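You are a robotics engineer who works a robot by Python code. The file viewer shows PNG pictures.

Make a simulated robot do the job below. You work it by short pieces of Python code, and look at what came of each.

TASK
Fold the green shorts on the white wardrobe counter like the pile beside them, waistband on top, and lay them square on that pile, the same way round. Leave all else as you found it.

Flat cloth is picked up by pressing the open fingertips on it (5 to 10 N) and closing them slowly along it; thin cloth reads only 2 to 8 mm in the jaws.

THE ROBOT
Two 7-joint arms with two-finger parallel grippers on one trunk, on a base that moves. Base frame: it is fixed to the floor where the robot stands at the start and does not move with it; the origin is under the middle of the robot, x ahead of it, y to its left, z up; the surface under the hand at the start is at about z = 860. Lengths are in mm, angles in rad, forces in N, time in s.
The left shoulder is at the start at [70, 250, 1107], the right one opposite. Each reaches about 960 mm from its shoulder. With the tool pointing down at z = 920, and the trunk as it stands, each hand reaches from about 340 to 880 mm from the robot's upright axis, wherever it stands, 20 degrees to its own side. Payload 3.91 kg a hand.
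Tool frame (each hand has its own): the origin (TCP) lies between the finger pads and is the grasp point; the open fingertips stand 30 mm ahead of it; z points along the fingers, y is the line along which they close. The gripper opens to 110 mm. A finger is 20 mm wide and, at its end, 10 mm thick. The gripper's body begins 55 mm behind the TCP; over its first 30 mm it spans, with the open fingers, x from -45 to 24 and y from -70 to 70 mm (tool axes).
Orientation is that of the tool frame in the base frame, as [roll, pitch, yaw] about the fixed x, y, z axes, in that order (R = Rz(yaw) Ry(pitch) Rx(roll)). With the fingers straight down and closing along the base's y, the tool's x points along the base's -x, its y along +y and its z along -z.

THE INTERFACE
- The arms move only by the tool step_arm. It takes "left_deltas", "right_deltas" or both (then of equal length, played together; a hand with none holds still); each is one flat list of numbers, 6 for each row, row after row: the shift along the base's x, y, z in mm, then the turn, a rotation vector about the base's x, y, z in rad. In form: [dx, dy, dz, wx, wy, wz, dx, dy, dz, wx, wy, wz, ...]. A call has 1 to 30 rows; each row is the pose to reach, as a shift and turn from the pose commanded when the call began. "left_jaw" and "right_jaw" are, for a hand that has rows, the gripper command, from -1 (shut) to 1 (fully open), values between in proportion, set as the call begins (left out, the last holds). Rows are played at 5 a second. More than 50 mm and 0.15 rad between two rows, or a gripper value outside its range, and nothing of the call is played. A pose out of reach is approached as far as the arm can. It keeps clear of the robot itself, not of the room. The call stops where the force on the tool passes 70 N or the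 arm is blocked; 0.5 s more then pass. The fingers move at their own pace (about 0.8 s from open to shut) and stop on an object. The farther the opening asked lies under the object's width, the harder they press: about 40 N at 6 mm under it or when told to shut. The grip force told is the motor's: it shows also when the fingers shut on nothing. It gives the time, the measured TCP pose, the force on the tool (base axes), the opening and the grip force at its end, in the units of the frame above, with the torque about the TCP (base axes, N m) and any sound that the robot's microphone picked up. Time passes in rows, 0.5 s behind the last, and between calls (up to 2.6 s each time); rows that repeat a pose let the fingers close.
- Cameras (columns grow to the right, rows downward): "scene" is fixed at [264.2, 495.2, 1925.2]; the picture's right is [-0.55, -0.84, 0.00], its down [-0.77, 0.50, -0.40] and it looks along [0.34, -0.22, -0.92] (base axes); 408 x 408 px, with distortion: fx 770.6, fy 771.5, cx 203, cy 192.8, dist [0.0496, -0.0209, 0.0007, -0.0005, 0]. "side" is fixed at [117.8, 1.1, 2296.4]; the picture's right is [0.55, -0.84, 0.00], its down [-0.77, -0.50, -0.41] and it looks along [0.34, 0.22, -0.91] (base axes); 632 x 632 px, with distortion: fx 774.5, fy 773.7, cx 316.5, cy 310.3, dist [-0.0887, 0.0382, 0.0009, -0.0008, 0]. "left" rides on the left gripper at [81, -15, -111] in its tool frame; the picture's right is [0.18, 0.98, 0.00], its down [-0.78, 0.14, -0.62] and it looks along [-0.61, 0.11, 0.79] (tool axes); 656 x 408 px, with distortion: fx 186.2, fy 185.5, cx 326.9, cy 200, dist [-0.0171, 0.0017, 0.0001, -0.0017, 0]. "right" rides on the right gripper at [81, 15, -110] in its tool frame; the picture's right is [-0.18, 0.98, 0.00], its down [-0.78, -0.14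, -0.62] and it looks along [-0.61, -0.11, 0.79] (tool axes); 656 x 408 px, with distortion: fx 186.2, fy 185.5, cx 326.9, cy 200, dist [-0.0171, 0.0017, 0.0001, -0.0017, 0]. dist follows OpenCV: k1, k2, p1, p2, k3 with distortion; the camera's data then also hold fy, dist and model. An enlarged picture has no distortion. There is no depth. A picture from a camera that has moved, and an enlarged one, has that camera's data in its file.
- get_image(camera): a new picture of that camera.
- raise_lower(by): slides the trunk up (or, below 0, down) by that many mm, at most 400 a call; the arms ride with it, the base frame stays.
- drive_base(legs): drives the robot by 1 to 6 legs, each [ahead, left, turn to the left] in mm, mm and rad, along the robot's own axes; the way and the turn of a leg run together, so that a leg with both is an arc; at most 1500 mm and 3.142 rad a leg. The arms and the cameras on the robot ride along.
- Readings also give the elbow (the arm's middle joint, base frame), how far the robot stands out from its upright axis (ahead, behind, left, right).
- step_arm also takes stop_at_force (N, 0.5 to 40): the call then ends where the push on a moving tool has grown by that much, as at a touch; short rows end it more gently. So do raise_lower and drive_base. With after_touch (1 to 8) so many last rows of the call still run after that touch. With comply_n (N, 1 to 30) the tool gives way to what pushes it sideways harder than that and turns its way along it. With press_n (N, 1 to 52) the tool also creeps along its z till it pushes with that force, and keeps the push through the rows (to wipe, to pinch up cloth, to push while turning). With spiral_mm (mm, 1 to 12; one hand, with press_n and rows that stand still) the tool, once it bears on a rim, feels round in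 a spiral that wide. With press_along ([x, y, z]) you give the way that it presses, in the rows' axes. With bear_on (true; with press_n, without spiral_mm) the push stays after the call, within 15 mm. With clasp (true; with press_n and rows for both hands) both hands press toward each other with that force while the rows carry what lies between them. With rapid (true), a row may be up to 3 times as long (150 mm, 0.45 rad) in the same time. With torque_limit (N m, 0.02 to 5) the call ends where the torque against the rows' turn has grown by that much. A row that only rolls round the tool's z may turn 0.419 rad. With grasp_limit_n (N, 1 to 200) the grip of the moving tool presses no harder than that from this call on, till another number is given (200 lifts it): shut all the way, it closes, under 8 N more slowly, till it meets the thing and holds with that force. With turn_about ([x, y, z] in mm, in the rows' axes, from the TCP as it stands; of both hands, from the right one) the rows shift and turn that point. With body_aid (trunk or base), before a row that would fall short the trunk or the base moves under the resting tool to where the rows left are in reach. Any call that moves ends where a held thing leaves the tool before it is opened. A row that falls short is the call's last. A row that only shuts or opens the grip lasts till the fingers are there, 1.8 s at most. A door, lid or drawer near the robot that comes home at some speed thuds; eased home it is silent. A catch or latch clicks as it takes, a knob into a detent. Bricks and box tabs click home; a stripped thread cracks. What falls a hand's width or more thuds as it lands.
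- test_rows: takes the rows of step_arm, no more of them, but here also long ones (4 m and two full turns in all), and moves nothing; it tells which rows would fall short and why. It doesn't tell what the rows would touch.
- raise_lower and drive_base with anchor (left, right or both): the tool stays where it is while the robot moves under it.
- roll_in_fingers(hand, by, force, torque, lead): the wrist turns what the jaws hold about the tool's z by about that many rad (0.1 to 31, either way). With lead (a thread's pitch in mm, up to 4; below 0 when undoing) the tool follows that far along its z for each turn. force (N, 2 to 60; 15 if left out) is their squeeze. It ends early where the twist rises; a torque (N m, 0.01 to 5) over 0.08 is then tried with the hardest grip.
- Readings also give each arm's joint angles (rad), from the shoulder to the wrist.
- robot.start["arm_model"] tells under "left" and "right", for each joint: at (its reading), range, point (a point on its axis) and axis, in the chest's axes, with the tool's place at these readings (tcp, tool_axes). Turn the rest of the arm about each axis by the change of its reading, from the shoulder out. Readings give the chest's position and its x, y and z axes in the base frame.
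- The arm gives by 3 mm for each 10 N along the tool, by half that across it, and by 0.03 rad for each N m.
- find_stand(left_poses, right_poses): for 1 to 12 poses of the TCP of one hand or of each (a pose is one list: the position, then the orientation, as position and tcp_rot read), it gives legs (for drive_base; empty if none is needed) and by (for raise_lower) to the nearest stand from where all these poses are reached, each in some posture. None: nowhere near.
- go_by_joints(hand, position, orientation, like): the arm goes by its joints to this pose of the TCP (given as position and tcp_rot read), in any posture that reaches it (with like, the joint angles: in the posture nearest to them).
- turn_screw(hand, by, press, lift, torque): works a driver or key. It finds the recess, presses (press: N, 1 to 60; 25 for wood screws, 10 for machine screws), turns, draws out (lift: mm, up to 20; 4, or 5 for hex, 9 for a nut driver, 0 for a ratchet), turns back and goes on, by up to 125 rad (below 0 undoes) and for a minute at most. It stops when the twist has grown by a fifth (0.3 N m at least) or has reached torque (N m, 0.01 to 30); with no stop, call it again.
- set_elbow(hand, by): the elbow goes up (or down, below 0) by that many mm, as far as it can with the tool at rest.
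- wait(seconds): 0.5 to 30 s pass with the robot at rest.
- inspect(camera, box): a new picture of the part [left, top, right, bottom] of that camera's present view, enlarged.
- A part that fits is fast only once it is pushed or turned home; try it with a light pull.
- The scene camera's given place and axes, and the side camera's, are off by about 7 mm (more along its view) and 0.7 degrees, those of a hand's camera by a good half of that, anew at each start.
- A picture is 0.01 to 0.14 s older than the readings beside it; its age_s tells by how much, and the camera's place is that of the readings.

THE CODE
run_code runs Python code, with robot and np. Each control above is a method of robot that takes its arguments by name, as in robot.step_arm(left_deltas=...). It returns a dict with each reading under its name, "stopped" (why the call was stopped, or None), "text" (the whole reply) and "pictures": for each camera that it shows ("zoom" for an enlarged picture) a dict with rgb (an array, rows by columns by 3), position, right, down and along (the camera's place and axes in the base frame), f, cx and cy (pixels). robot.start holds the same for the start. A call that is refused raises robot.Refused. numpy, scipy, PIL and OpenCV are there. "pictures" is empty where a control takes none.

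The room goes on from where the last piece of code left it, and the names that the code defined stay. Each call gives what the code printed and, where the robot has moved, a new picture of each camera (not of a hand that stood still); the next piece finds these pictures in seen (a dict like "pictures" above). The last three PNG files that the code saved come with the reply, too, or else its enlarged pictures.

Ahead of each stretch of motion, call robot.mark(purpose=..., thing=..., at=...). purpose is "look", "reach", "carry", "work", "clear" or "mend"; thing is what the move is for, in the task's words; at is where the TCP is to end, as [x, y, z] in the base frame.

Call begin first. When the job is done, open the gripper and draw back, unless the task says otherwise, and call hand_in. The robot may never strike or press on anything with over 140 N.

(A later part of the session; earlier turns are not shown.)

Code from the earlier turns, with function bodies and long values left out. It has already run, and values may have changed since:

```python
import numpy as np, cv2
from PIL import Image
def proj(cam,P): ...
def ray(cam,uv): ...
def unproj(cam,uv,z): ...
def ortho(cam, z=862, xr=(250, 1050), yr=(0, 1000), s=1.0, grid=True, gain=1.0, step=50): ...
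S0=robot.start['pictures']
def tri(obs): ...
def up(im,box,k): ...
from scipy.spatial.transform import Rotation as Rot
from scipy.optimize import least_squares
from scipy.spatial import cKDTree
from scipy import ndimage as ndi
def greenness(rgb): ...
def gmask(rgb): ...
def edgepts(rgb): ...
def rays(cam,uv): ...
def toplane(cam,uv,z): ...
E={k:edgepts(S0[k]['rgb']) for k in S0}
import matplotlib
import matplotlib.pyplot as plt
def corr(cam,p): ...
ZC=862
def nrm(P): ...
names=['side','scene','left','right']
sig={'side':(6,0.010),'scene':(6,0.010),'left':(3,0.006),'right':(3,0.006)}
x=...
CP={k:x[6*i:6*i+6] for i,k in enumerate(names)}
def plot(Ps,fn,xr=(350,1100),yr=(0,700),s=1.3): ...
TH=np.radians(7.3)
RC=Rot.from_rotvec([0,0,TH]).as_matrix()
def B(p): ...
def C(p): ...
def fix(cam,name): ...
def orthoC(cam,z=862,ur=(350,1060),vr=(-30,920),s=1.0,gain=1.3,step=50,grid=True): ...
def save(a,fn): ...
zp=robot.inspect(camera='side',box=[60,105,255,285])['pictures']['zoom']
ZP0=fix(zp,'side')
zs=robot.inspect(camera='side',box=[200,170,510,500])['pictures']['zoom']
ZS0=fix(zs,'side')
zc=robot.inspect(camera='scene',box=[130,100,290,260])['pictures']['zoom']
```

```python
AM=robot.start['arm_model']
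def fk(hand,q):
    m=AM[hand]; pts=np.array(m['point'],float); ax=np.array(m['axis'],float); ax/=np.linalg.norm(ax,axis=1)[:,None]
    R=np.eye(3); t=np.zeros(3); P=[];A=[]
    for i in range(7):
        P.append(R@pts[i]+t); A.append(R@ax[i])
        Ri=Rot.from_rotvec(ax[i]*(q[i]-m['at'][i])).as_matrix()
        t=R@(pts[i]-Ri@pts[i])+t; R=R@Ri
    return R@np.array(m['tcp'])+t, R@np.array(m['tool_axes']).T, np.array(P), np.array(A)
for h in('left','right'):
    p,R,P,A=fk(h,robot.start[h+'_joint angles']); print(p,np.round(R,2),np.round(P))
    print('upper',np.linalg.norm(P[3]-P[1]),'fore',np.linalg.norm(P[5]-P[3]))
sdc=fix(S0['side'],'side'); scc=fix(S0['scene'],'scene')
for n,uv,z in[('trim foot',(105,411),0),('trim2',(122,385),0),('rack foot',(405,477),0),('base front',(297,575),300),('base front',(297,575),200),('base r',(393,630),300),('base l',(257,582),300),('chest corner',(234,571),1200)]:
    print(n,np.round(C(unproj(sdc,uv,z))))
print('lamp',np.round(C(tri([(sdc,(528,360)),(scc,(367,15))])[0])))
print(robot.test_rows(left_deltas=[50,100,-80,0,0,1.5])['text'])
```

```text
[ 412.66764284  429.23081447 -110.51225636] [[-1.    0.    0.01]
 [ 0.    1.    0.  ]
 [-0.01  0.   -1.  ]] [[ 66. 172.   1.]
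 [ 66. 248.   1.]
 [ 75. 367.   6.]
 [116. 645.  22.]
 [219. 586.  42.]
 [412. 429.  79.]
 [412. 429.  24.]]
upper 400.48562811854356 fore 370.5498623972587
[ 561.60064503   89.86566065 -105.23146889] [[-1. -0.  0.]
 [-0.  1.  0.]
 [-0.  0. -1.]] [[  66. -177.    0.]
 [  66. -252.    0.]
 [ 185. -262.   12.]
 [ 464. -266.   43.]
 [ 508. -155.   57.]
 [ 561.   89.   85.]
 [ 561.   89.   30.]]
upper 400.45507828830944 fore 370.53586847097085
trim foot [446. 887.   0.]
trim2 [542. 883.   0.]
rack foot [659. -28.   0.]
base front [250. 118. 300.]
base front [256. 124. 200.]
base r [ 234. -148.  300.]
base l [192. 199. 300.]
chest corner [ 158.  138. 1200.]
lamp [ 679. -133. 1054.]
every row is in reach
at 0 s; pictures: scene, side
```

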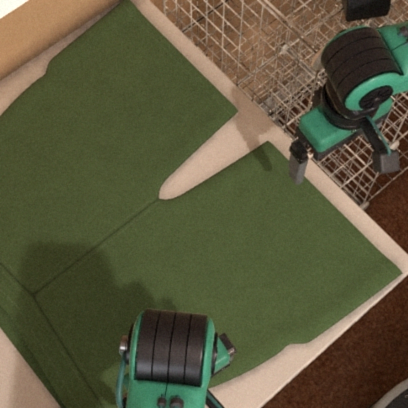

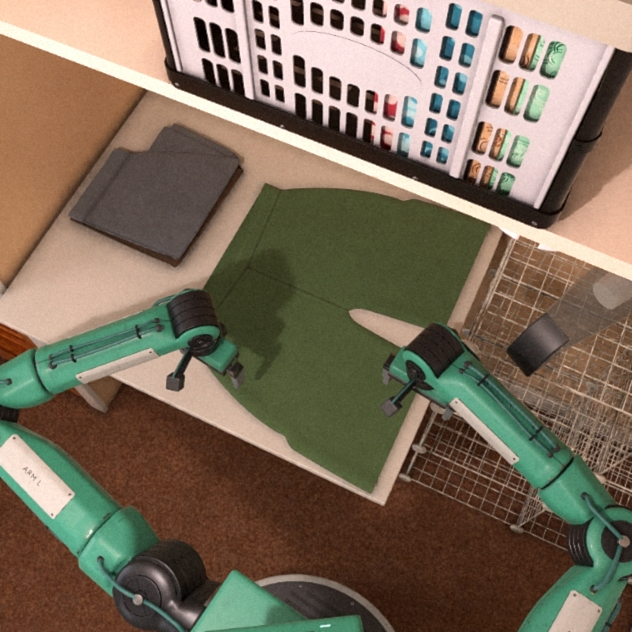

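```python
def Rz(a): return Rot.from_rotvec([0,0,a]).as_matrix()
def Rx(a): return Rot.from_rotvec([a,0,0]).as_matrix()
def Ry(a): return Rot.from_rotvec([0,a,0]).as_matrix()
R0=np.diag([-1.,1,-1])
RNG=np.array(AM['left']['range'])
def world(hand,q,st):
    # st = (u,v,heading in counter axes, chest z)
    p,R,P,A=fk(hand,q); M=Rz(st[2]); o=np.array([st[0],st[1],st[3]])
    return M@p+o,M@R,P@M.T+o,A@M.T
def jac(p,P,A): return np.vstack([np.cross(A,p-P).T/300,A.T])
def track(hand,q,st,pt,Rt,n=30,null=None):
    q=np.array(q,float)
    for i in range(n):
        p,R,P,A=world(hand,q,st)
        e=np.r_[(pt-p)/300,Rot.from_matrix(Rt@R.T).as_rotvec()]
        if np.linalg.norm(e)<1e-3: break
        if np.linalg.norm(e)>0.15: e*=0.15/np.linalg.norm(e)
        J=jac(p,P,A); dq=J.T@np.linalg.solve(J@J.T+1e-4*np.eye(6),e)
        q=np.clip(q+dq,RNG[:,0]+.03,RNG[:,1]-.03)
    p,R,P,A=world(hand,q,st)
    return q,np.linalg.norm(pt-p)+300*np.linalg.norm(Rot.from_matrix(Rt@R.T).as_rotvec())
def family(hand,st,pt,Rt,q0=None):
    # postures along the elbow's circle
    q0=np.array(robot.start[hand+'_joint angles']) if q0 is None else q0
    q,e=track(hand,q0,st,pt,Rt,n=120)
    if e>3: return []
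    out=[q]
    for sg in(1,-1):
        qq=q.copy(); prev=None; L=[]
        for k in range(40):
            p,R,P,A=world(hand,qq,st); nv=np.linalg.svd(jac(p,P,A))[2][-1]
            if prev is None:
                if (world(hand,qq+.01*nv,st)[2][3,2]-P[3,2])*sg<0: nv=-nv
            elif nv@prev<0: nv=-nv
            prev=nv; q2=qq+0.12*nv
            if (q2<RNG[:,0]+.05).any() or (q2>RNG[:,1]-.05).any(): break
            qq,e=track(hand,q2,st,pt,Rt)
            if e>3: break
            L.append(qq)
        out=out+L if sg==1 else L[::-1]+out
    return out
def spheres(hand,q,st):
    p,R,P,A=world(hand,q,st); S=[]
    for t in np.linspace(0,1,7): S.append([*(P[1]+(P[3]-P[1])*t),58])
    for t in np.linspace(.15,.85,6): S.append([*(P[3]+(P[5]-P[3])*t),46])
    S.append([*P[5],62]); S.append([*(p+R@[0,0,-125]),50])
    for y in(-40,0,40): S.append([*(p+R@[-10,y,-80]),38])
    S.append([*(p+R@[81,0,-115]),25])
    return np.array(S)
def room(S):
    r=S[:,3]
    wall=(877-S[:,1]-r).min(); back=(1040-S[:,0]-r).min()
    lamp=(np.hypot(S[:,0]-679,S[:,1]+133)-r-np.clip(50+(S[:,2]-1050)*.12,50,90)).min()
    du=np.maximum(388-S[:,0],0); dz=np.maximum(S[:,2]-862,0); ctr=(np.hypot(du,dz)-r).min()
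    return dict(wall=round(wall),back=round(back),lamp=round(lamp),ctr=round(ctr),top=round((S[:,2]+r).max()))
def between(S1,S2):
    return (np.linalg.norm(S1[:,None,:3]-S2[None,:,:3],axis=2)-S1[:,None,3]-S2[None,:,3]).min()
st0=(*C([3.7,2.2,0])[:2],-TH,1106.8)
for h in('left','right'): print(h,room(spheres(h,robot.start[h+'_joint angles'],st0)))
def show(hand,st,pt,Rt,every=3):
    F=family(hand,st,np.array(pt,float),Rt)
    print(hand,pt,len(F))
    for q in F[::every]:
        el=world(hand,q,st)[2][3]
        if el[2]<st[3]+60: print('   ',np.round(q,2),np.round(el),room(spheres(hand,q,st)))
st=(90,270,0,1300)
show('left',st,[548,480,890],Rz(-np.pi/2)@R0); show('right',st,[435,50,890],Rz(np.pi/2)@R0)
show('left',st,[760,480,900],Rz(-np.pi/2)@R0); show('right',st,[870,50,900],Rz(np.pi/2)@R0)
```

```text
left {'wall': 193, 'back': 511, 'lamp': 420, 'ctr': 176, 'top': 1248}
right {'wall': 781, 'back': 406, 'lamp': 46, 'ctr': 181, 'top': 1254}
left [548, 480, 890] 27
    [ 0.26  0.46 -0.5   2.    0.58 -1.96 -0.9 ] [268. 689. 957.] {'wall': 130, 'back': 414, 'lamp': 511, 'ctr': 70, 'top': 1359}
    [ 0.37  0.61 -0.69  2.    0.73 -1.84 -0.74] [294. 737. 995.] {'wall': 82, 'back': 414, 'lamp': 511, 'ctr': 70, 'top': 1359}
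    [ 0.52  0.72 -0.9   2.    0.86 -1.71 -0.62] [ 323.  772. 1040.] {'wall': 47, 'back': 414, 'lamp': 511, 'ctr': 70, 'top': 1359}
    [ 0.7   0.8  -1.13  2.    0.96 -1.59 -0.52] [ 351.  794. 1086.] {'wall': 25, 'back': 414, 'lamp': 511, 'ctr': 70, 'top': 1359}
    [ 0.9   0.85 -1.38  2.    1.04 -1.46 -0.44] [ 378.  805. 1131.] {'wall': 14, 'back': 414, 'lamp': 511, 'ctr': 70, 'top': 1359}
    [ 1.1   0.86 -1.63  2.    1.11 -1.33 -0.37] [ 403.  807. 1176.] {'wall': 12, 'back': 414, 'lamp': 511, 'ctr': 70, 'top': 1359}
    [ 1.3   0.83 -1.88  2.    1.18 -1.2  -0.3 ] [ 428.  801. 1221.] {'wall': 18, 'back': 414, 'lamp': 511, 'ctr': 70, 'top': 1359}
    [ 1.49  0.77 -2.12  2.    1.24 -1.05 -0.24] [ 453.  784. 1269.] {'wall': 35, 'back': 414, 'lamp': 511, 'ctr': 70, 'top': 1359}
    [ 1.66  0.67 -2.35  2.    1.3  -0.88 -0.18] [ 478.  755. 1318.] {'wall': 64, 'back': 414, 'lamp': 511, 'ctr': 70, 'top': 1376}
right [435, 50, 890] 26
    [ 0.04  0.6  -0.53  2.29  0.57 -1.93 -0.75] [ 187. -200.  966.] {'wall': 765, 'back': 527, 'lamp': 189, 'ctr': 70, 'top': 1358}
    [ 0.17  0.75 -0.71  2.29  0.69 -1.82 -0.59] [ 224. -245. 1005.] {'wall': 765, 'back': 527, 'lamp': 189, 'ctr': 70, 'top': 1358}
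    [ 0.34  0.86 -0.93  2.29  0.78 -1.7  -0.45] [ 260. -275. 1048.] {'wall': 765, 'back': 527, 'lamp': 189, 'ctr': 70, 'top': 1358}
    [ 0.55  0.94 -1.17  2.29  0.85 -1.58 -0.35] [ 294. -293. 1088.] {'wall': 765, 'back': 527, 'lamp': 189, 'ctr': 70, 'top': 1358}
    [ 0.76  0.97 -1.41  2.29  0.89 -1.48 -0.26] [ 326. -301. 1127.] {'wall': 765, 'back': 527, 'lamp': 186, 'ctr': 70, 'top': 1358}
    [ 0.98  0.98 -1.66  2.29  0.93 -1.37 -0.18] [ 355. -302. 1164.] {'wall': 765, 'back': 527, 'lamp': 176, 'ctr': 70, 'top': 1358}
    [ 1.2   0.95 -1.91  2.29  0.96 -1.26 -0.1 ] [ 385. -296. 1203.] {'wall': 765, 'back': 527, 'lamp': 162, 'ctr': 70, 'top': 1358}
    [ 1.4   0.89 -2.15  2.29  0.98 -1.14 -0.  ] [ 417. -281. 1245.] {'wall': 765, 'back': 527, 'lamp': 144, 'ctr': 70, 'top': 1358}
    [ 1.59  0.78 -2.38  2.29  0.99 -0.99  0.1 ] [ 450. -254. 1291.] {'wall': 765, 'back': 527, 'lamp': 118, 'ctr': 70, 'top': 1358}
left [760, 480, 900] 40
    [ 0.67 -0.34  0.4   1.28 -0.52 -1.82 -1.84] [ 408.  393. 1015.] {'wall': 291, 'back': 202, 'lamp': 480, 'ctr': 80, 'top': 1359}
    [ 0.63 -0.21  0.2   1.28 -0.3  -1.88 -1.7 ] [404. 439. 996.] {'wall': 291, 'back': 202, 'lamp': 502, 'ctr': 76, 'top': 1359}
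    [ 0.62 -0.08  0.01  1.28 -0.07 -1.9  -1.55] [404. 488. 988.] {'wall': 291, 'back': 202, 'lamp': 502, 'ctr': 68, 'top': 1359}
    [ 0.63  0.06 -0.18  1.28  0.16 -1.9  -1.4 ] [408. 537. 990.] {'wall': 282, 'back': 202, 'lamp': 502, 'ctr': 70, 'top': 1359}
    [ 0.66  0.18 -0.38  1.28  0.39 -1.86 -1.26] [ 415.  584. 1003.] {'wall': 235, 'back': 202, 'lamp': 502, 'ctr': 80, 'top': 1359}
    [ 0.73  0.3  -0.58  1.28  0.6  -1.79 -1.12] [ 426.  627. 1026.] {'wall': 192, 'back': 202, 'lamp': 502, 'ctr': 80, 'top': 1359}
    [ 0.82  0.4  -0.81  1.28  0.81 -1.7  -1.01] [ 439.  663. 1058.] {'wall': 156, 'back': 202, 'lamp': 502, 'ctr': 80, 'top': 1359}
    [ 0.94  0.48 -1.04  1.28  0.99 -1.59 -0.93] [ 454.  689. 1096.] {'wall': 130, 'back': 202, 'lamp': 502, 'ctr': 80, 'top': 1359}
    [ 1.07  0.53 -1.29  1.28  1.16 -1.46 -0.86] [ 470.  705. 1137.] {'wall': 114, 'back': 202, 'lamp': 502, 'ctr': 80, 'top': 1359}
    [ 1.21  0.55 -1.54  1.28  1.32 -1.34 -0.82] [ 485.  712. 1180.] {'wall': 107, 'back': 202, 'lamp': 502, 'ctr': 80, 'top': 1359}
    [ 1.36  0.54 -1.79  1.28  1.49 -1.2  -0.79] [ 500.  708. 1224.] {'wall': 111, 'back': 202, 'lamp': 502, 'ctr': 80, 'top': 1359}
    [ 1.49  0.5  -2.04  1.28  1.66 -1.07 -0.79] [ 514.  694. 1266.] {'wall': 125, 'back': 202, 'lamp': 502, 'ctr': 80, 'top': 1359}
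    [ 1.61  0.43 -2.27  1.28  1.85 -0.93 -0.82] [ 526.  670. 1306.] {'wall': 149, 'back': 202, 'lamp': 502, 'ctr': 80, 'top': 1364}
    [ 1.71  0.34 -2.49  1.28  2.06 -0.81 -0.89] [ 536.  639. 1339.] {'wall': 180, 'back': 202, 'lamp': 502, 'ctr': 80, 'top': 1397}
right [870, 50, 900] 51
    [ 1.32 -0.34  1.7   0.63 -1.61 -1.26 -1.87] [ 527.  133. 1204.] {'wall': 686, 'back': 92, 'lamp': 116, 'ctr': 80, 'top': 1358}
    [ 1.24 -0.34  1.45  0.63 -1.38 -1.33 -1.86] [ 521.  133. 1181.] {'wall': 686, 'back': 92, 'lamp': 117, 'ctr': 80, 'top': 1358}
    [ 1.17 -0.32  1.19  0.63 -1.16 -1.41 -1.84] [ 514.  128. 1158.] {'wall': 691, 'back': 92, 'lamp': 115, 'ctr': 80, 'top': 1358}
    [ 1.1  -0.29  0.93  0.63 -0.93 -1.48 -1.8 ] [ 509.  116. 1137.] {'wall': 703, 'back': 92, 'lamp': 111, 'ctr': 80, 'top': 1358}
    [ 1.05 -0.24  0.68  0.63 -0.7  -1.53 -1.74] [ 504.  100. 1119.] {'wall': 719, 'back': 92, 'lamp': 105, 'ctr': 80, 'top': 1358}
    [ 1.01 -0.17  0.43  0.63 -0.46 -1.58 -1.67] [ 501.   79. 1106.] {'wall': 740, 'back': 92, 'lamp': 97, 'ctr': 80, 'top': 1358}
    [ 0.99 -0.1   0.19  0.63 -0.22 -1.6  -1.6 ] [ 500.   56. 1098.] {'wall': 763, 'back': 92, 'lamp': 86, 'ctr': 80, 'top': 1358}
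    [ 0.98 -0.03 -0.05  0.63  0.02 -1.61 -1.52] [ 500.   31. 1095.] {'wall': 765, 'back': 92, 'lamp': 72, 'ctr': 80, 'top': 1358}
    [ 0.99  0.05 -0.29  0.63  0.27 -1.6  -1.44] [ 502.    6. 1099.] {'wall': 765, 'back': 92, 'lamp': 58, 'ctr': 80, 'top': 1358}
    [ 1.02  0.11 -0.54  0.63  0.51 -1.57 -1.36] [ 506.  -17. 1108.] {'wall': 765, 'back': 92, 'lamp': 44, 'ctr': 80, 'top': 1358}
    [ 1.07  0.17 -0.78  0.63  0.74 -1.52 -1.3 ] [ 511.  -37. 1123.] {'wall': 765, 'back': 92, 'lamp': 31, 'ctr': 80, 'top': 1358}
    [ 1.13  0.22 -1.04  0.63  0.98 -1.46 -1.24] [ 517.  -52. 1142.] {'wall': 765, 'back': 92, 'lamp': 21, 'ctr': 80, 'top': 1358}
    [ 1.2   0.25 -1.29  0.63  1.21 -1.39 -1.21] [ 524.  -61. 1164.] {'wall': 765, 'back': 92, 'lamp': 10, 'ctr': 80, 'top': 1358}
    [ 1.27  0.26 -1.54  0.63  1.44 -1.31 -1.19] [ 531.  -65. 1187.] {'wall': 765, 'back': 92, 'lamp': 4, 'ctr': 80, 'top': 1358}
    [ 1.35  0.25 -1.8   0.63  1.67 -1.24 -1.19] [ 538.  -63. 1210.] {'wall': 765, 'back': 92, 'lamp': 1, 'ctr': 80, 'top': 1358}
    [ 1.42  0.23 -2.04  0.63  1.91 -1.16 -1.2 ] [ 544.  -55. 1232.] {'wall': 765, 'back': 92, 'lamp': 3, 'ctr': 80, 'top': 1358}
    [ 1.48  0.19 -2.29  0.63  2.15 -1.09 -1.24] [ 549.  -42. 1251.] {'wall': 765, 'back': 92, 'lamp': 9, 'ctr': 80, 'top': 1358}
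at 0 s; pictures: none, as the robot has not moved
```

```python
za=robot.inspect(camera='side',box=[380,210,632,560])['pictures']['zoom']; ZA=fix(za,'side')
zb=robot.inspect(camera='scene',box=[200,0,408,230])['pictures']['zoom']; ZB=fix(zb,'scene')
zr=robot.inspect(camera='right',box=[0,80,350,408])['pictures']['zoom']; ZR=fix(zr,'right')
def big(c,k,g=1.3): return cv2.resize(np.clip(c['rgb']*g,0,255).astype(np.uint8),None,fx=k,fy=k,interpolation=cv2.INTER_CUBIC)
save(big(ZA,2),'a.png'); save(big(ZB,2),'b.png'); save(big(ZR,2),'r.png')
print(ZA['rgb'].shape,ZB['rgb'].shape,ZR['rgb'].shape)
```

```text
(632, 632, 3) (408, 408, 3) (412, 656, 3)
at 0 s; pictures: a.png, b.png, r.png
```

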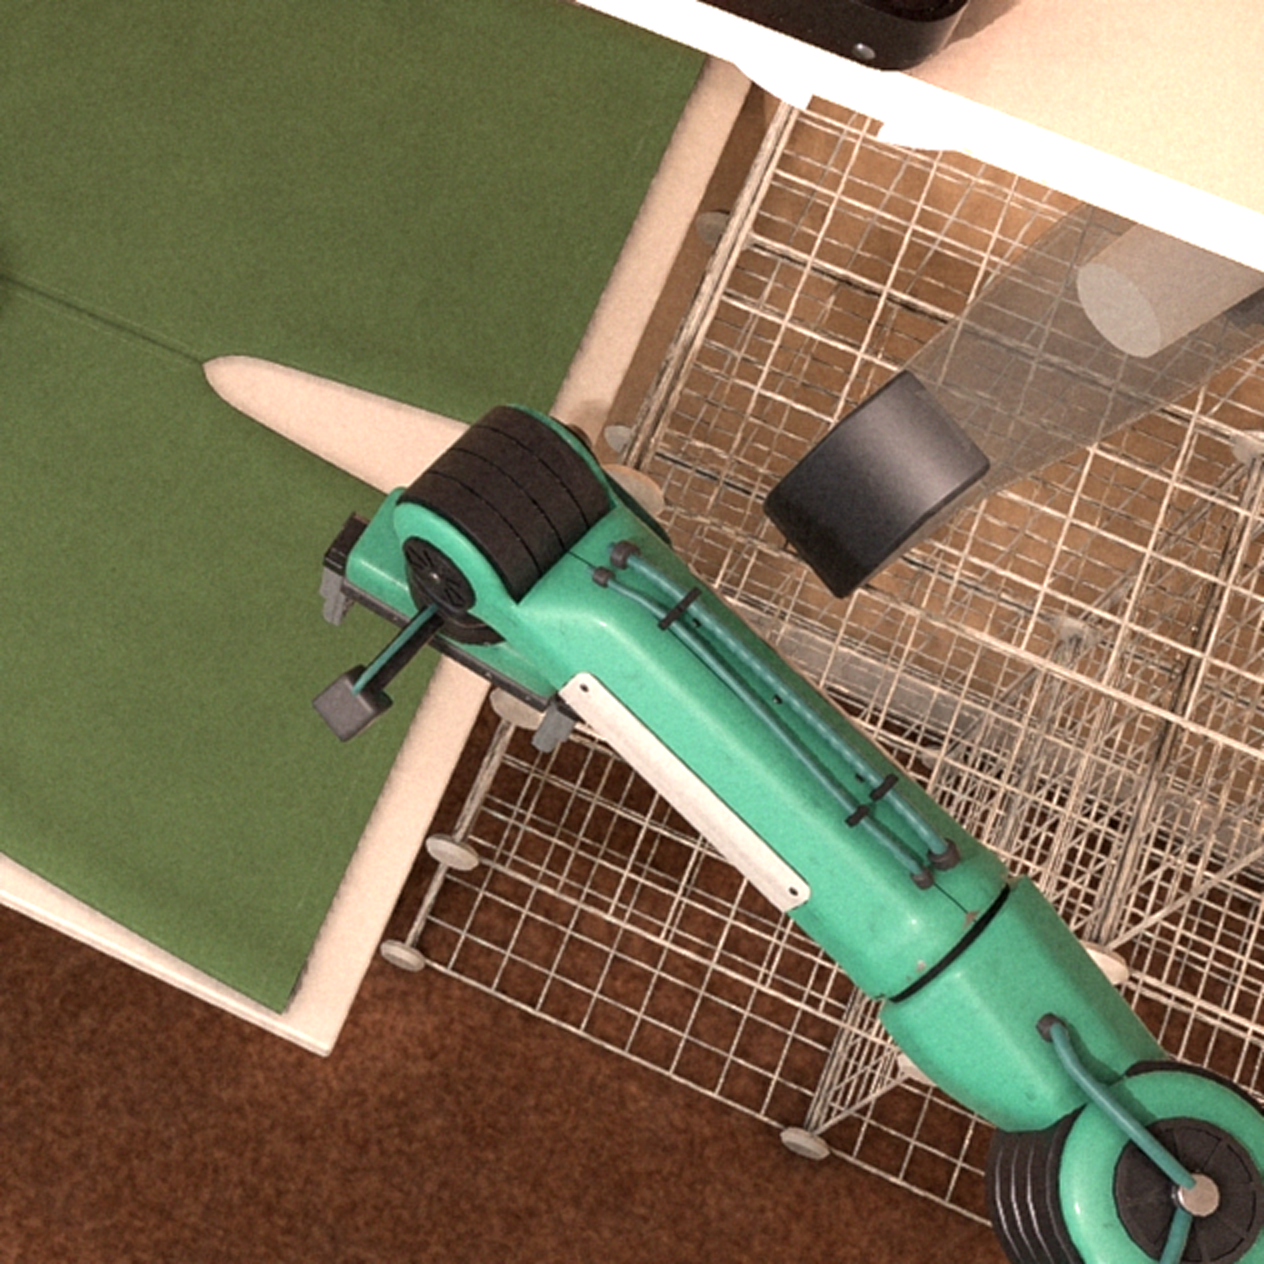

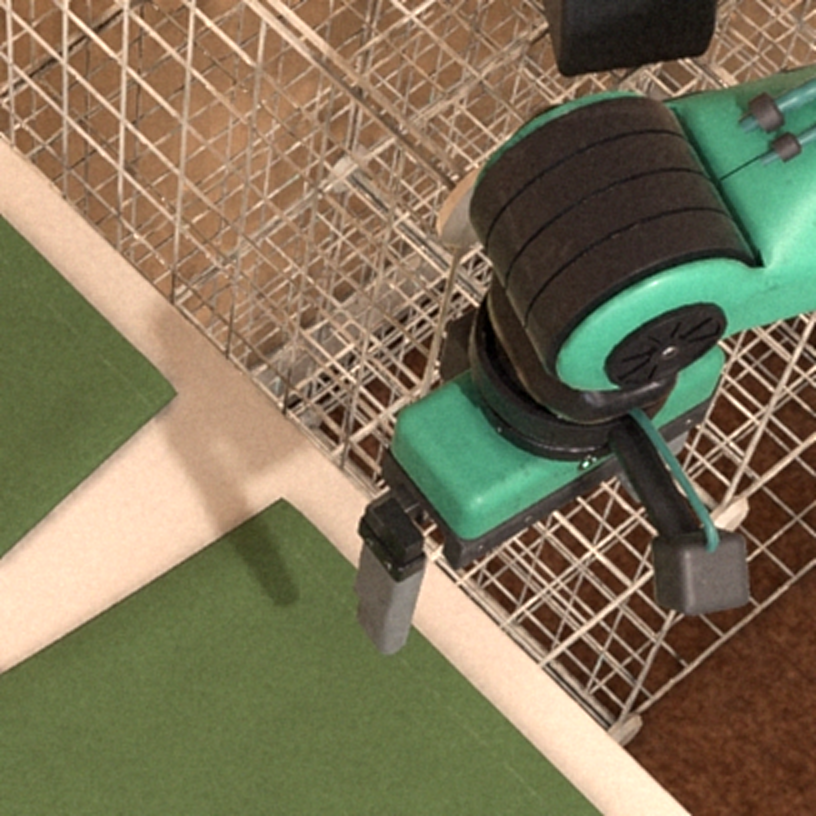

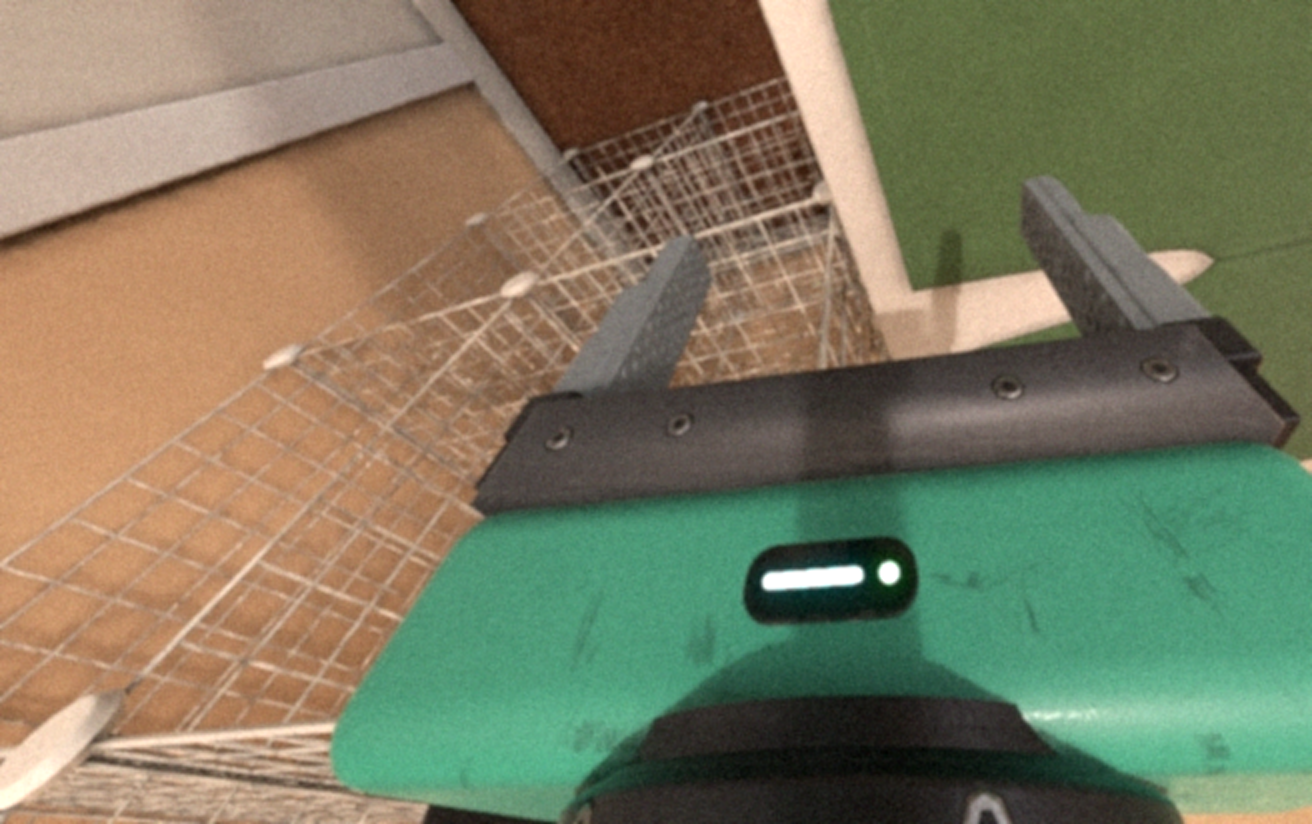

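```python
def T(*o):
    P,r=tri([(c,np.array(p)/k) for c,p,k in o]); return np.round(C(P)),r
print('rack top',T((ZA,(632,488),2),(ZB,(465,212),2)))
print('rack bottom',T((ZA,(402,955),2),(ZB,(622,730),2)))
print('black c1',T((ZA,(765,508),2),(ZB,(562,72),2)))
print('black c2',T((ZA,(843,595),2),(ZB,(712,52),2)))
print('rack 2nd top',T((ZA,(1102,965),2),(ZR,(55,750),2)))
for z in (1000,1100,1200,1300,1400): print(z,[np.round(C(unproj(ZA,np.array(p)/2,z)))[:2] for p in[(765,508),(843,595),(908,372),(988,465),(1120,310),(1090,205),(1264,320)]])
# shelf lower edge
zz=robot.inspect(camera='scene',box=[0,0,80,80])['pictures']['zoom']; ZZ=fix(zz,'scene'); save(big(ZZ,2,1),'a.png')
g=ZZ['rgb'].astype(float).mean(2)
pts=[(u,np.argmax(g[:,u]<200)) for u in range(10,150,20)]; print(pts)
for z in(1400,1500,1600,1700,1800):
    print(z,np.round([C(unproj(ZZ,p,z))[0] for p in pts]), np.round(C(sdc['position']+(B([1034,100,862])-sdc['position'])*(2294-z)/(2294-862))))
```

```text
rack top (array([ 666.,  -33., 1051.]), [array([-0.9,  1.8]), array([-1.2, -2.1])])
rack bottom (array([492., -26., 812.]), [array([ 12.2, -19.6]), array([15.7, 24.3])])
black c1 (array([ 678.,  -94., 1069.]), [array([ 0.1, -0.1]), array([0.2, 0.3])])
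black c2 (array([ 649., -142., 1073.]), [array([-1. ,  1.8]), array([-1.2, -2.2])])
rack 2nd top (array([ 579., -291., 1073.]), [array([  1.5, -49.6]), array([-78.7, -34. ])])
1000 [array([709., -99.]), array([ 682., -149.]), array([ 812., -139.]), array([ 780., -193.]), array([ 893., -227.]), array([ 946., -195.]), array([ 920., -296.])]
1100 [array([664., -92.]), array([ 639., -139.]), array([ 758., -130.]), array([ 729., -179.]), array([ 833., -211.]), array([ 882., -181.]), array([ 858., -274.])]
1200 [array([618., -86.]), array([ 595., -128.]), array([ 705., -120.]), array([ 678., -165.]), array([ 773., -194.]), array([ 818., -167.]), array([ 796., -253.])]
1300 [array([572., -79.]), array([ 552., -118.]), array([ 651., -110.]), array([ 627., -151.]), array([ 713., -178.]), array([ 754., -153.]), array([ 734., -231.])]
1400 [array([527., -72.]), array([ 508., -108.]), array([ 598., -101.]), array([ 576., -137.]), array([ 654., -161.]), array([ 690., -139.]), array([ 672., -209.])]
[(10, np.int64(90)), (30, np.int64(77)), (50, np.int64(64)), (70, np.int64(51)), (90, np.int64(38)), (110, np.int64(25)), (130, np.int64(12))]
1400 [729. 729. 729. 729. 729. 729. 729.] [ 690.   57. 1400.]
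1500 [652. 652. 652. 652. 652. 652. 652.] [ 626.   49. 1500.]
1600 [575. 575. 575. 575. 575. 575. 575.] [ 562.   41. 1600.]
1700 [499. 499. 499. 499. 499. 499. 499.] [ 498.   33. 1700.]
1800 [422. 422. 422. 422. 422. 422. 422.] [ 434.   25. 1800.]
at 0 s; pictures: a.png
```

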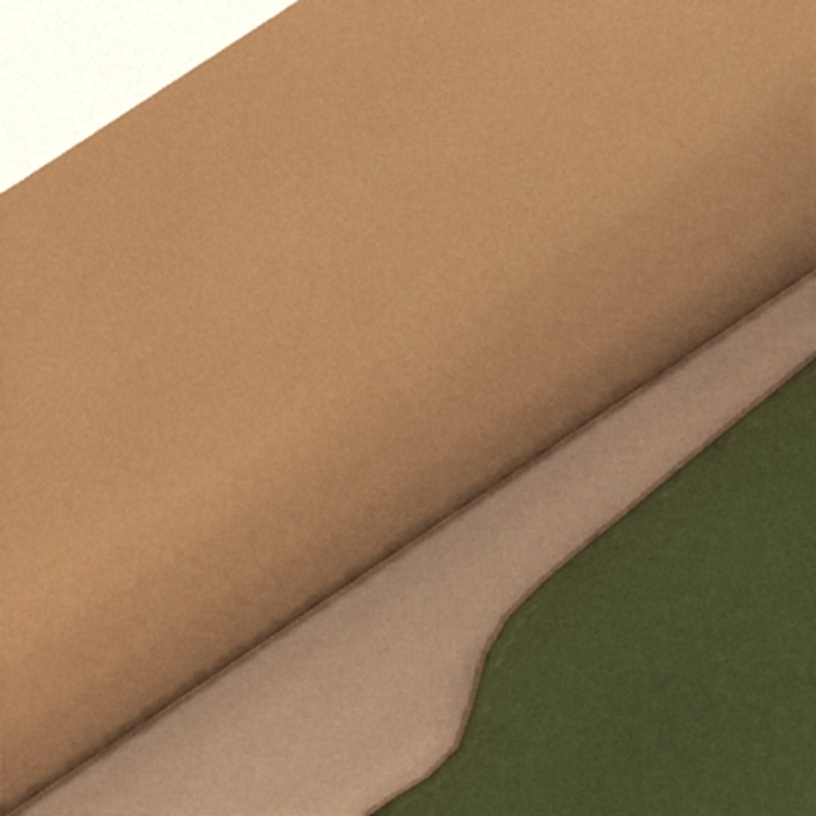

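```python
for h in('left','right'):
    p,R,P,A=fk(h,np.zeros(7)); print(h,np.round(p),np.round(R,2).tolist(),np.round(P).tolist(),np.round(A,2).tolist())
```

```text
left [  70.  250. -959.] [[-1.0, 0.0, 0.0], [0.0, 1.0, 0.0], [-0.0, 0.0, -1.0]] [[66.0, 172.0, 1.0], [66.0, 248.0, 1.0], [67.0, 248.0, -119.0], [88.0, 249.0, -399.0], [68.0, 249.0, -517.0], [69.0, 249.0, -769.0], [69.0, 250.0, -824.0]] [[0.0, -1.0, -0.0], [1.0, -0.0, 0.0], [-0.0, -0.0, 1.0], [-0.0, -1.0, -0.0], [-0.0, -0.0, 1.0], [0.0, -1.0, -0.0], [-0.0, -0.0, 1.0]]
right [  69. -250. -960.] [[-1.0, -0.0, 0.0], [-0.0, 1.0, 0.0], [-0.0, 0.0, -1.0]] [[66.0, -177.0, 0.0], [66.0, -252.0, 0.0], [67.0, -252.0, -120.0], [88.0, -251.0, -400.0], [68.0, -251.0, -518.0], [69.0, -251.0, -770.0], [69.0, -251.0, -825.0]] [[0.0, -1.0, -0.0], [-1.0, 0.0, -0.0], [0.0, 0.0, -1.0], [0.0, -1.0, -0.0], [0.0, 0.0, -1.0], [0.0, -1.0, -0.0], [0.0, 0.0, -1.0]]
at 0 s; pictures: none, as the robot has not moved
```

```python
PSI=np.radians(np.arange(-30,125,5))
def ikfam(hand,st,pt,Rt,psi=PSI):
    sg=1 if hand=='left' else -1
    M=Rz(st[2]); o=np.array([st[0],st[1],st[3]]); p=M.T@(np.asarray(pt,float)-o); R=M.T@Rt
    S=np.array([66,250.*sg-2,0]); W=p-190*R[:,2]; d=W-S; L=np.linalg.norm(d)
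    a=np.hypot(20,400); b=np.hypot(20,370); c=(L*L-a*a-b*b)/(2*a*b)
    if abs(c)>=1: return None
    q4=np.arccos(c)+np.arctan(20/400)+np.arctan(20/370)
    R4=Ry(-q4); e=np.array([20,0,-400.]); w=e+R4@np.array([-20,0,-370.])
    n=d/L; dn=np.array([0,0,-1.]); dn=dn-n*(dn@n); dn/=np.linalg.norm(dn); out=np.cross(dn,n)*(-sg)
    nl=w/np.linalg.norm(w); el=e-nl*(e@nl); el/=np.linalg.norm(el); Lm=np.stack([nl,el,np.cross(nl,el)],1)
    ed=np.cos(psi)[:,None]*dn+np.sin(psi)[:,None]*out
    G=np.stack([np.broadcast_to(n,ed.shape),ed,np.cross(n,ed)],2); R3=G@Lm.T
    e3=Rot.from_matrix(R3).as_euler('YXZ'); Rw=np.transpose(R3@R4,(0,2,1))@(R@R0)
    e7=Rot.from_matrix(Rw).as_euler('ZYZ')
    q=np.stack([-e3[:,0],sg*e3[:,1],sg*e3[:,2],np.full(len(psi),q4),sg*e7[:,0],-e7[:,1],sg*e7[:,2]],1)
    El=(S+R3@e)@M.T+o; Sw=M@S+o; Ww=M@W+o
    return q,Sw,El,Ww
def sph(Sw,El,Ww,pt,Rt):
    n=len(El); t=np.linspace(0,1,7)[None,:,None]; A=Sw+(El[:,None]-Sw)*t
    t=np.linspace(.15,.85,6)[None,:,None]; Bq=El[:,None]+(Ww-El[:,None])*t
    H=np.array([Ww]+[pt+Rt@np.array(x) for x in([0,0,-125],[-10,-40,-80],[-10,0,-80],[-10,40,-80],[81,0,-115])])
    X=np.concatenate([A,Bq,np.broadcast_to(H,(n,6,3))],1); r=np.array([75]+[58]*6+[46]*6+[55,48,36,36,36,25.])
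    return X,r
def clear(X,r):
    arm=slice(0,13); Xa=X[:,arm]; ra=r[arm]
    wall=(877-Xa[...,1]-ra).min(1)
    ctr=(np.hypot(np.maximum(388-Xa[...,0],0),np.maximum(Xa[...,2]-885,0))-ra).min(1)
    rack=(np.sqrt(np.maximum(655-X[...,0],0)**2+np.maximum(X[...,1]+25,0)**2+np.maximum(X[...,2]-1060,0)**2)-r).min(1)
    rack=np.minimum(rack,(np.linalg.norm(X-[666,-33,1051],axis=2)-r-22).min(1))
    obj=(np.hypot(X[...,0]-675,X[...,1]+120)-r-45).min(1)
    return np.stack([wall,ctr,rack,obj],1)
def best(st,pl,Rl,pr,Rr,verbose=False):
    o=[]
    for h,p,R in(('left',pl,Rl),('right',pr,Rr)):
        f=ikfam(h,st,p,R)
        if f is None: return -999
        q,Sw,El,Ww=f; X,r=sph(Sw,El,Ww,np.array(p,float),R); c=clear(X,r)
        jm=np.minimum(q-RNG[:,0],RNG[:,1]-q); jm[:,3]=np.minimum(jm[:,3],q[:,3]-.4)
        o.append((q,El,X,r,c,np.minimum(c.min(1),jm.min(1)*400)))
    (ql,El,Xl,rl,cl_,sl),(qr,Er,Xr,rr,cr_,sr)=o
    D=(np.linalg.norm(Xl[:,None,:,None]-Xr[None,:,None,:],axis=-1)-rl[:,None]-rr[None,:]).min((2,3))
    Sc=np.minimum(np.minimum(sl[:,None],sr[None,:]),D)+1e-3*(sl[:,None]+sr[None,:]); i,j=np.unravel_index(Sc.argmax(),Sc.shape)
    if verbose:
        okl=np.degrees(PSI[(sl>15)&(D[:,j]>15)]); okr=np.degrees(PSI[(sr>15)&(D[i]>15)])
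        print(' L psi',round(np.degrees(PSI[i])),np.round(ql[i],2),np.round(El[i]),np.round(cl_[i]),'ok',okl[[0,-1]].round() if len(okl) else None)
        print(' R psi',round(np.degrees(PSI[j])),np.round(qr[j],2),np.round(Er[j]),np.round(cr_[j]),'ok',okr[[0,-1]].round() if len(okr) else None,'between',round(D[i,j]))
    return Sc[i,j]
# check
f=ikfam('left',st0,C(robot.start['left_position']),RC.T@R0); print(np.round(f[0][::4],2),np.round(f[2][::4]))
RL1=Rz(np.pi/2)@R0; RR1=Rz(-np.pi/2)@R0
print('camera side L',RL1[:,0].round(),'R',RR1[:,0].round())
K1=[([550,480,890],RL1,[436,50,890],RR1),([480,490,1020],RL1,[420,60,1120],RR1),([600,500,1040],RL1,[640,70,1130],RR1),([740,500,920],RL1,[860,70,920],RR1)]
def tl(a): return Rx(np.radians(a))@R0
print('tilt z',tl(45)[:,2].round(2))
K2=[([595,250,892],R0,[845,250,892],R0),([600,330,1150],tl(20),[850,330,1150],tl(20))]
K3=[([677,810,1190],tl(45),[925,810,1190],tl(45)),([677,570,930],tl(35),[925,570,930],tl(35))]
import itertools,time
for nm,K in(('K1',K1),('K2',K2),('K3',K3)):
    res=[]
    for st in itertools.product((40,100,160,210),(200,260,320,380,440,500),np.radians((-10,0,10,20,30)),(1250,1330,1410)):
        s=999
        for k in K:
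            s=min(s,best(st,*k))
            if s<0: break
        res.append((round(s),st[0],st[1],round(np.degrees(st[2])),st[3]))
    res.sort(reverse=True); print(nm,res[:25])
```

```text
[[ 0.9  -0.07  0.62  2.15 -1.21 -2.59 -1.53]
 [ 0.75  0.18  0.45  2.15 -0.63 -2.85 -1.06]
 [ 0.63  0.46  0.29  2.15  0.63 -2.85  0.09]
 [ 0.55  0.75  0.15  2.15  1.21 -2.59  0.56]
 [ 0.52  1.04 -0.01  2.15  1.44 -2.28  0.68]
 [ 0.65  1.33 -0.31  2.15  1.6  -1.96  0.7 ]
 [ 2.52  1.45 -2.36  2.15  1.74 -1.65  0.67]
 [ 3.02  1.18 -3.03  2.15  1.89 -1.34  0.59]] [[ 418.  182.  870.]
 [ 388.  285.  831.]
 [ 348.  392.  831.]
 [ 304.  490.  870.]
 [ 262.  567.  942.]
 [ 225.  614. 1039.]
 [ 199.  625. 1149.]
 [ 186.  600. 1259.]]
camera side L [-0. -1.  0.] R [-0.  1.  0.]
tilt z [ 0.    0.71 -0.71]
K1 [(27, 100, 500, 10, 1410), (12, 40, 380, 10, 1250), (11, 160, 500, -10, 1330), (9, 160, 440, -10, 1410), (9, 160, 200, -10, 1410), (9, 40, 440, 10, 1330), (9, 40, 200, 10, 1250), (8, 160, 500, -10, 1410), (8, 40, 380, 10, 1330), (7, 100, 500, 10, 1330), (7, 100, 200, 0, 1250), (4, 100, 380, 0, 1410), (3, 100, 440, 0, 1330), (3, 40, 260, 10, 1250), (2, 210, 500, -10, 1410), (1, 100, 380, -10, 1250), (1, 100, 260, 0, 1410), (1, 100, 200, 0, 1330), (1, 40, 320, 10, 1250), (0, 160, 500, 0, 1410), (0, 40, 440, 20, 1250), (-1, 160, 500, 0, 1250), (-2, 210, 380, -10, 1250), (-2, 160, 440, 20, 1250), (-2, 40, 500, 10, 1250)]
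K2 [(79, 160, 440, 0, 1410), (76, 160, 440, 0, 1250), (76, 100, 320, 10, 1330), (74, 210, 440, 0, 1410), (74, 210, 440, -10, 1330), (74, 100, 380, 10, 1250), (73, 210, 260, -10, 1410), (73, 160, 440, 0, 1330), (72, 210, 320, -10, 1410), (72, 160, 320, 0, 1410), (72, 160, 320, -10, 1250), (72, 160, 260, 0, 1410), (72, 160, 260, -10, 1250), (72, 100, 380, 10, 1330), (72, 100, 200, 10, 1330), (72, 40, 260, 20, 1250), (71, 210, 440, -10, 1410), (71, 210, 380, -10, 1410), (71, 160, 380, 0, 1330), (71, 40, 260, 20, 1330), (70, 160, 380, 0, 1410), (70, 160, 320, -10, 1330), (70, 100, 200, 20, 1410), (69, 210, 500, -10, 1410), (69, 210, 500, -10, 1250)]
K3 [(23, 210, 320, 30, 1330), (22, 210, 380, 30, 1410), (19, 160, 380, 30, 1410), (7, 210, 440, 20, 1410), (4, 160, 380, 30, 1330), (2, 210, 380, 20, 1330), (2, 160, 440, 30, 1410), (0, 210, 320, 30, 1250), (-4, 210, 440, 30, 1410), (-4, 210, 380, 30, 1330), (-5, 210, 320, 30, 1410), (-7, 210, 500, 10, 1410), (-7, 160, 500, 20, 1410), (-11, 100, 500, 30, 1410), (-14, 210, 500, 20, 1410), (-14, 210, 440, 20, 1330), (-16, 160, 440, 20, 1330), (-19, 160, 440, 30, 1330), (-22, 160, 500, 30, 1410), (-23, 210, 380, 30, 1250), (-25, 160, 380, 30, 1250), (-27, 210, 500, 30, 1410), (-27, 210, 380, 20, 1250), (-30, 210, 500, 10, 1330), (-30, 210, 440, 30, 1330)]
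at 0 s; pictures: none, as the robot has not moved
```

```python
def lean(a): return Ry(-np.radians(a))   # + : fingers point away from the robot
print((lean(20)@R0)[:,2].round(2))
def search(K,us,vs,hs,zs,n=14):
    res=[]
    for st in itertools.product(us,vs,np.radians(hs),zs):
        s=999
        for k in K:
            s=min(s,best(st,*k))
            if s<0: break
        res.append((round(s),st[0],st[1],round(np.degrees(st[2])),st[3]))
    res.sort(reverse=True); print(res[:n]); return res
K1=[([550,480,890],RL1,[436,50,890],RR1),([480,490,1020],RL1,[410,60,1120],RR1),([600,500,1040],RL1,[620,80,1130],RR1),([720,505,920],RL1,[835,85,920],RR1)]
r=search(K1,(20,50,80,110,140),(240,280,320,360,400),(-10,0,10),(1250,1300,1350,1400,1450))
for k in K1: print(best((80,320,0,1330),*k,verbose=True))
print('K3')
K3=[([677,810,1190],tl(45),[925,810,1190],tl(45)),([677,570,930],tl(15),[925,570,930],tl(15))]
r=search(K3,(100,130,160,190),(300,340,380,420,460,500),(10,20,30,40),(1250,1330,1410))
for k in K3: print(best((160,400,np.radians(30),1350),*k,verbose=True))
```

```text
[ 0.34  0.   -0.94]
[(24, 50, 280, 0, 1250), (22, 140, 400, -10, 1450), (22, 20, 400, 10, 1350), (20, 50, 280, 0, 1300), (19, 50, 360, 10, 1450), (19, 20, 360, 10, 1250), (18, 50, 320, 0, 1350), (17, 80, 400, 0, 1400), (17, 50, 280, 0, 1350), (17, 20, 400, 10, 1300), (15, 20, 360, 10, 1350), (15, 20, 240, 10, 1250), (13, 80, 240, -10, 1250), (13, 50, 320, 10, 1450)]
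 L psi 45 [ 0.43  0.51 -0.79  1.89  0.67 -1.8   2.44] [ 306.  750. 1011.] [ 69.  93. 403. 464.] ok [ 25. 105.]
 R psi 60 [ 0.09  0.85 -0.63  2.21  0.72 -1.67  2.44] [ 187. -224. 1059.] [734. 144. 154. 174.] ok [ 25. 105.] between 241
69.02346738553791
 L psi 55 [ 0.62  0.68 -0.88  2.27  1.   -1.97  2.78] [ 343.  807. 1076.] [ 12. 138. 440. 494.] ok None
 R psi 65 [ 0.68  1.   -0.66  2.55  1.4  -1.98  2.87] [ 300. -263. 1165.] [734. 236. 217. 201.] ok None between 244
-14.031982165686863
 L psi 120 [ 1.89  0.62 -2.26  1.94  1.66 -1.01  2.77] [ 468.  787. 1424.] [ 32. 328. 421. 474.] ok [ 55. 120.]
 R psi 120 [ 2.11  0.73 -2.31  1.92  1.85 -1.12  2.55] [ 417. -188. 1476.] [734. 412. 132.  75.] ok [ 65. 120.] between 224
32.199700401375225
 L psi 45 [ 0.74  0.38 -0.76  1.39  0.74 -1.74  2.18] [ 410.  703. 1061.] [116. 118. 413. 476.] ok [-25. 120.]
 R psi -30 [ 0.92 -0.21  0.48  0.81 -0.5  -1.63  1.39] [ 469.  143. 1105.] [676. 162.  62. 137.] ok [-30. 120.] between 232
62.1676008620622
K3
[(54, 190, 300, 40, 1410), (39, 160, 340, 40, 1410), (36, 190, 340, 40, 1410), (29, 190, 380, 30, 1410), (25, 130, 340, 40, 1330), (20, 190, 300, 40, 1250), (19, 190, 300, 40, 1330), (19, 160, 380, 40, 1410), (19, 160, 380, 30, 1410), (18, 130, 420, 30, 1410), (17, 190, 420, 20, 1410), (17, 190, 380, 40, 1410), (15, 130, 380, 40, 1410), (11, 190, 420, 30, 1410)]
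 L psi -5 [ 0.72 -0.39 -0.29  1.52 -1.   -2.   -0.65] [ 395.  640. 1087.] [154. 144. 647. 696.] ok None
 R psi 0 [ 1.22 -0.14 -0.05  0.65  0.6  -1.36  0.7 ] [ 643.  453. 1233.] [189. 290. 391. 351.] ok [-30. 120.] between 62
4.23355386352024
 L psi 50 [ 0.87 -0.1  -1.28  1.28  0.59 -1.82  0.68] [ 387.  751. 1098.] [ 68. 155. 480. 541.] ok [  5. 120.]
 R psi 115 [ 1.43  0.46 -2.05  0.98  1.96 -0.84  0.91] [ 737.  255. 1291.] [350. 209. 296. 265.] ok [  0. 120.] between 94
68.50986419454667
at 0 s; pictures: none, as the robot has not moved
```

```python
YW=np.radians(80)
RL1=Rz(YW)@R0; RR1=Rz(-YW)@R0
K1=[([550,480,890],RL1,[436,50,890],RR1),([490,490,1010],lean(-5)@RL1,[420,60,1110],lean(-8)@RR1),([590,500,1030],lean(-10)@RL1,[600,80,1120],lean(-10)@RR1),([720,505,920],RL1,[835,85,920],RR1),([790,505,900],lean(10)@RL1,[890,85,900],lean(15)@RR1)]
r=search(K1,(20,50,80,110,140),(240,270,300,330),(-5,0,5),(1250,1300,1350,1400,1450))
for st in [(60,280,0,1300),(70,280,0,1370)]:
    print(st)
    for k in K1: print(round(best(st,*k,verbose=True)))
```

```text
[(47, 50, 240, 5, 1250), (45, 20, 270, 5, 1250), (44, 50, 240, 0, 1250), (43, 50, 270, 5, 1350), (43, 50, 240, 5, 1300), (41, 80, 240, 0, 1350), (40, 50, 300, 5, 1350), (38, 50, 270, 5, 1300), (37, 50, 270, 5, 1250), (36, 80, 240, 0, 1300), (36, 80, 240, 0, 1250), (36, 20, 300, 5, 1250), (35, 50, 330, 5, 1350), (34, 80, 270, 0, 1350)]
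(60, 280, 0, 1300)
 L psi 50 [ 0.49  0.59 -0.76  1.9   0.78 -1.81  2.24] [ 297.  741. 1007.] [ 78.  94. 408. 468.] ok [ 35. 120.]
 R psi 65 [ 0.41  0.87 -0.93  2.22  0.84 -1.67  2.47] [ 246. -267. 1057.] [774. 142. 156. 178.] ok [ 40. 115.] between 244
78
 L psi 120 [ 1.96  0.74 -2.35  2.17  1.63 -1.02  2.68] [ 415.  786. 1402.] [ 33. 299. 437. 493.] ok [ 60. 120.]
 R psi 75 [ 1.15  0.95 -1.11  2.39  1.63 -1.85  2.8 ] [ 355. -288. 1209.] [774. 267. 194. 176.] ok [ 70. 120.] between 245
33
 L psi 120 [ 1.92  0.67 -2.27  1.82  1.91 -1.15  2.33] [ 435.  763. 1398.] [ 56. 313. 421. 476.] ok [ 65. 120.]
 R psi 120 [ 2.07  0.62 -2.23  1.8   2.06 -1.26  2.32] [ 426. -193. 1448.] [774. 397. 121.  64.] ok [ 70. 120.] between 226
56
 L psi 55 [ 0.86  0.49 -0.88  1.36  0.91 -1.7   2.  ] [ 408.  702. 1076.] [117. 133. 413. 476.] ok [-30. 120.]
 R psi -30 [ 1.   -0.24  0.45  0.71 -0.51 -1.63  1.3 ] [ 466.  113. 1105.] [706. 162.  57. 126.] ok [-30. 120.] between 235
57
 L psi 55 [ 0.91  0.42 -0.91  1.16  0.8  -1.47  1.92] [ 428.  676. 1083.] [143. 140. 422. 481.] ok [-30. 120.]
 R psi -30 [ 1.03 -0.21  0.46  0.58 -0.48 -1.28  1.32] [ 472.  101. 1112.] [718. 157.  57. 121.] ok [-30. 120.] between 226
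57
(70, 280, 0, 1370)
 L psi 40 [ 0.3   0.48 -0.63  1.81  0.57 -1.75  2.07] [ 257.  701. 1030.] [118. 120. 408. 468.] ok [-25. 120.]
 R psi 70 [ 0.41  0.88 -1.09  2.1   0.75 -1.49  2.48] [ 252. -268. 1126.] [774. 156. 156. 178.] ok [-25. 110.] between 244
102
 L psi 120 [ 1.78  0.72 -2.36  2.13  1.45 -0.96  2.76] [ 443.  780. 1421.] [ 39. 302. 437. 493.] ok [ 55. 120.]
 R psi 70 [ 0.85  0.93 -1.01  2.39  1.39 -1.86  2.74] [ 333. -282. 1210.] [774. 271. 194. 183.] ok [ 65. 120.] between 245
39
 L psi 120 [ 1.78  0.65 -2.28  1.8   1.79 -1.07  2.37] [ 458.  759. 1424.] [ 60. 317. 421. 476.] ok [ 55. 120.]
 R psi 75 [ 1.19  0.73 -1.24  1.82  1.47 -1.8   2.45] [ 427. -225. 1261.] [774. 318. 121.  57.] ok [ 65. 120.] between 226
57
 L psi 45 [ 0.7   0.4  -0.72  1.29  0.71 -1.66  1.89] [ 389.  670. 1094.] [149. 151. 413. 476.] ok [-30. 120.]
 R psi -30 [ 0.96 -0.21  0.46  0.59 -0.49 -1.49  1.32] [ 468.  102. 1159.] [717. 186.  57. 121.] ok [-30. 120.] between 235
57
 L psi 50 [ 0.81  0.36 -0.83  1.07  0.69 -1.37  1.86] [ 419.  655. 1117.] [164. 161. 422. 481.] ok [-30. 120.]
 R psi -30 [ 1.02 -0.16  0.47  0.39 -0.49 -1.1   1.37] [ 482.   84. 1176.] [735. 166.  57. 114.] ok None between 226
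-2
at 0 s; pictures: none, as the robot has not moved
```

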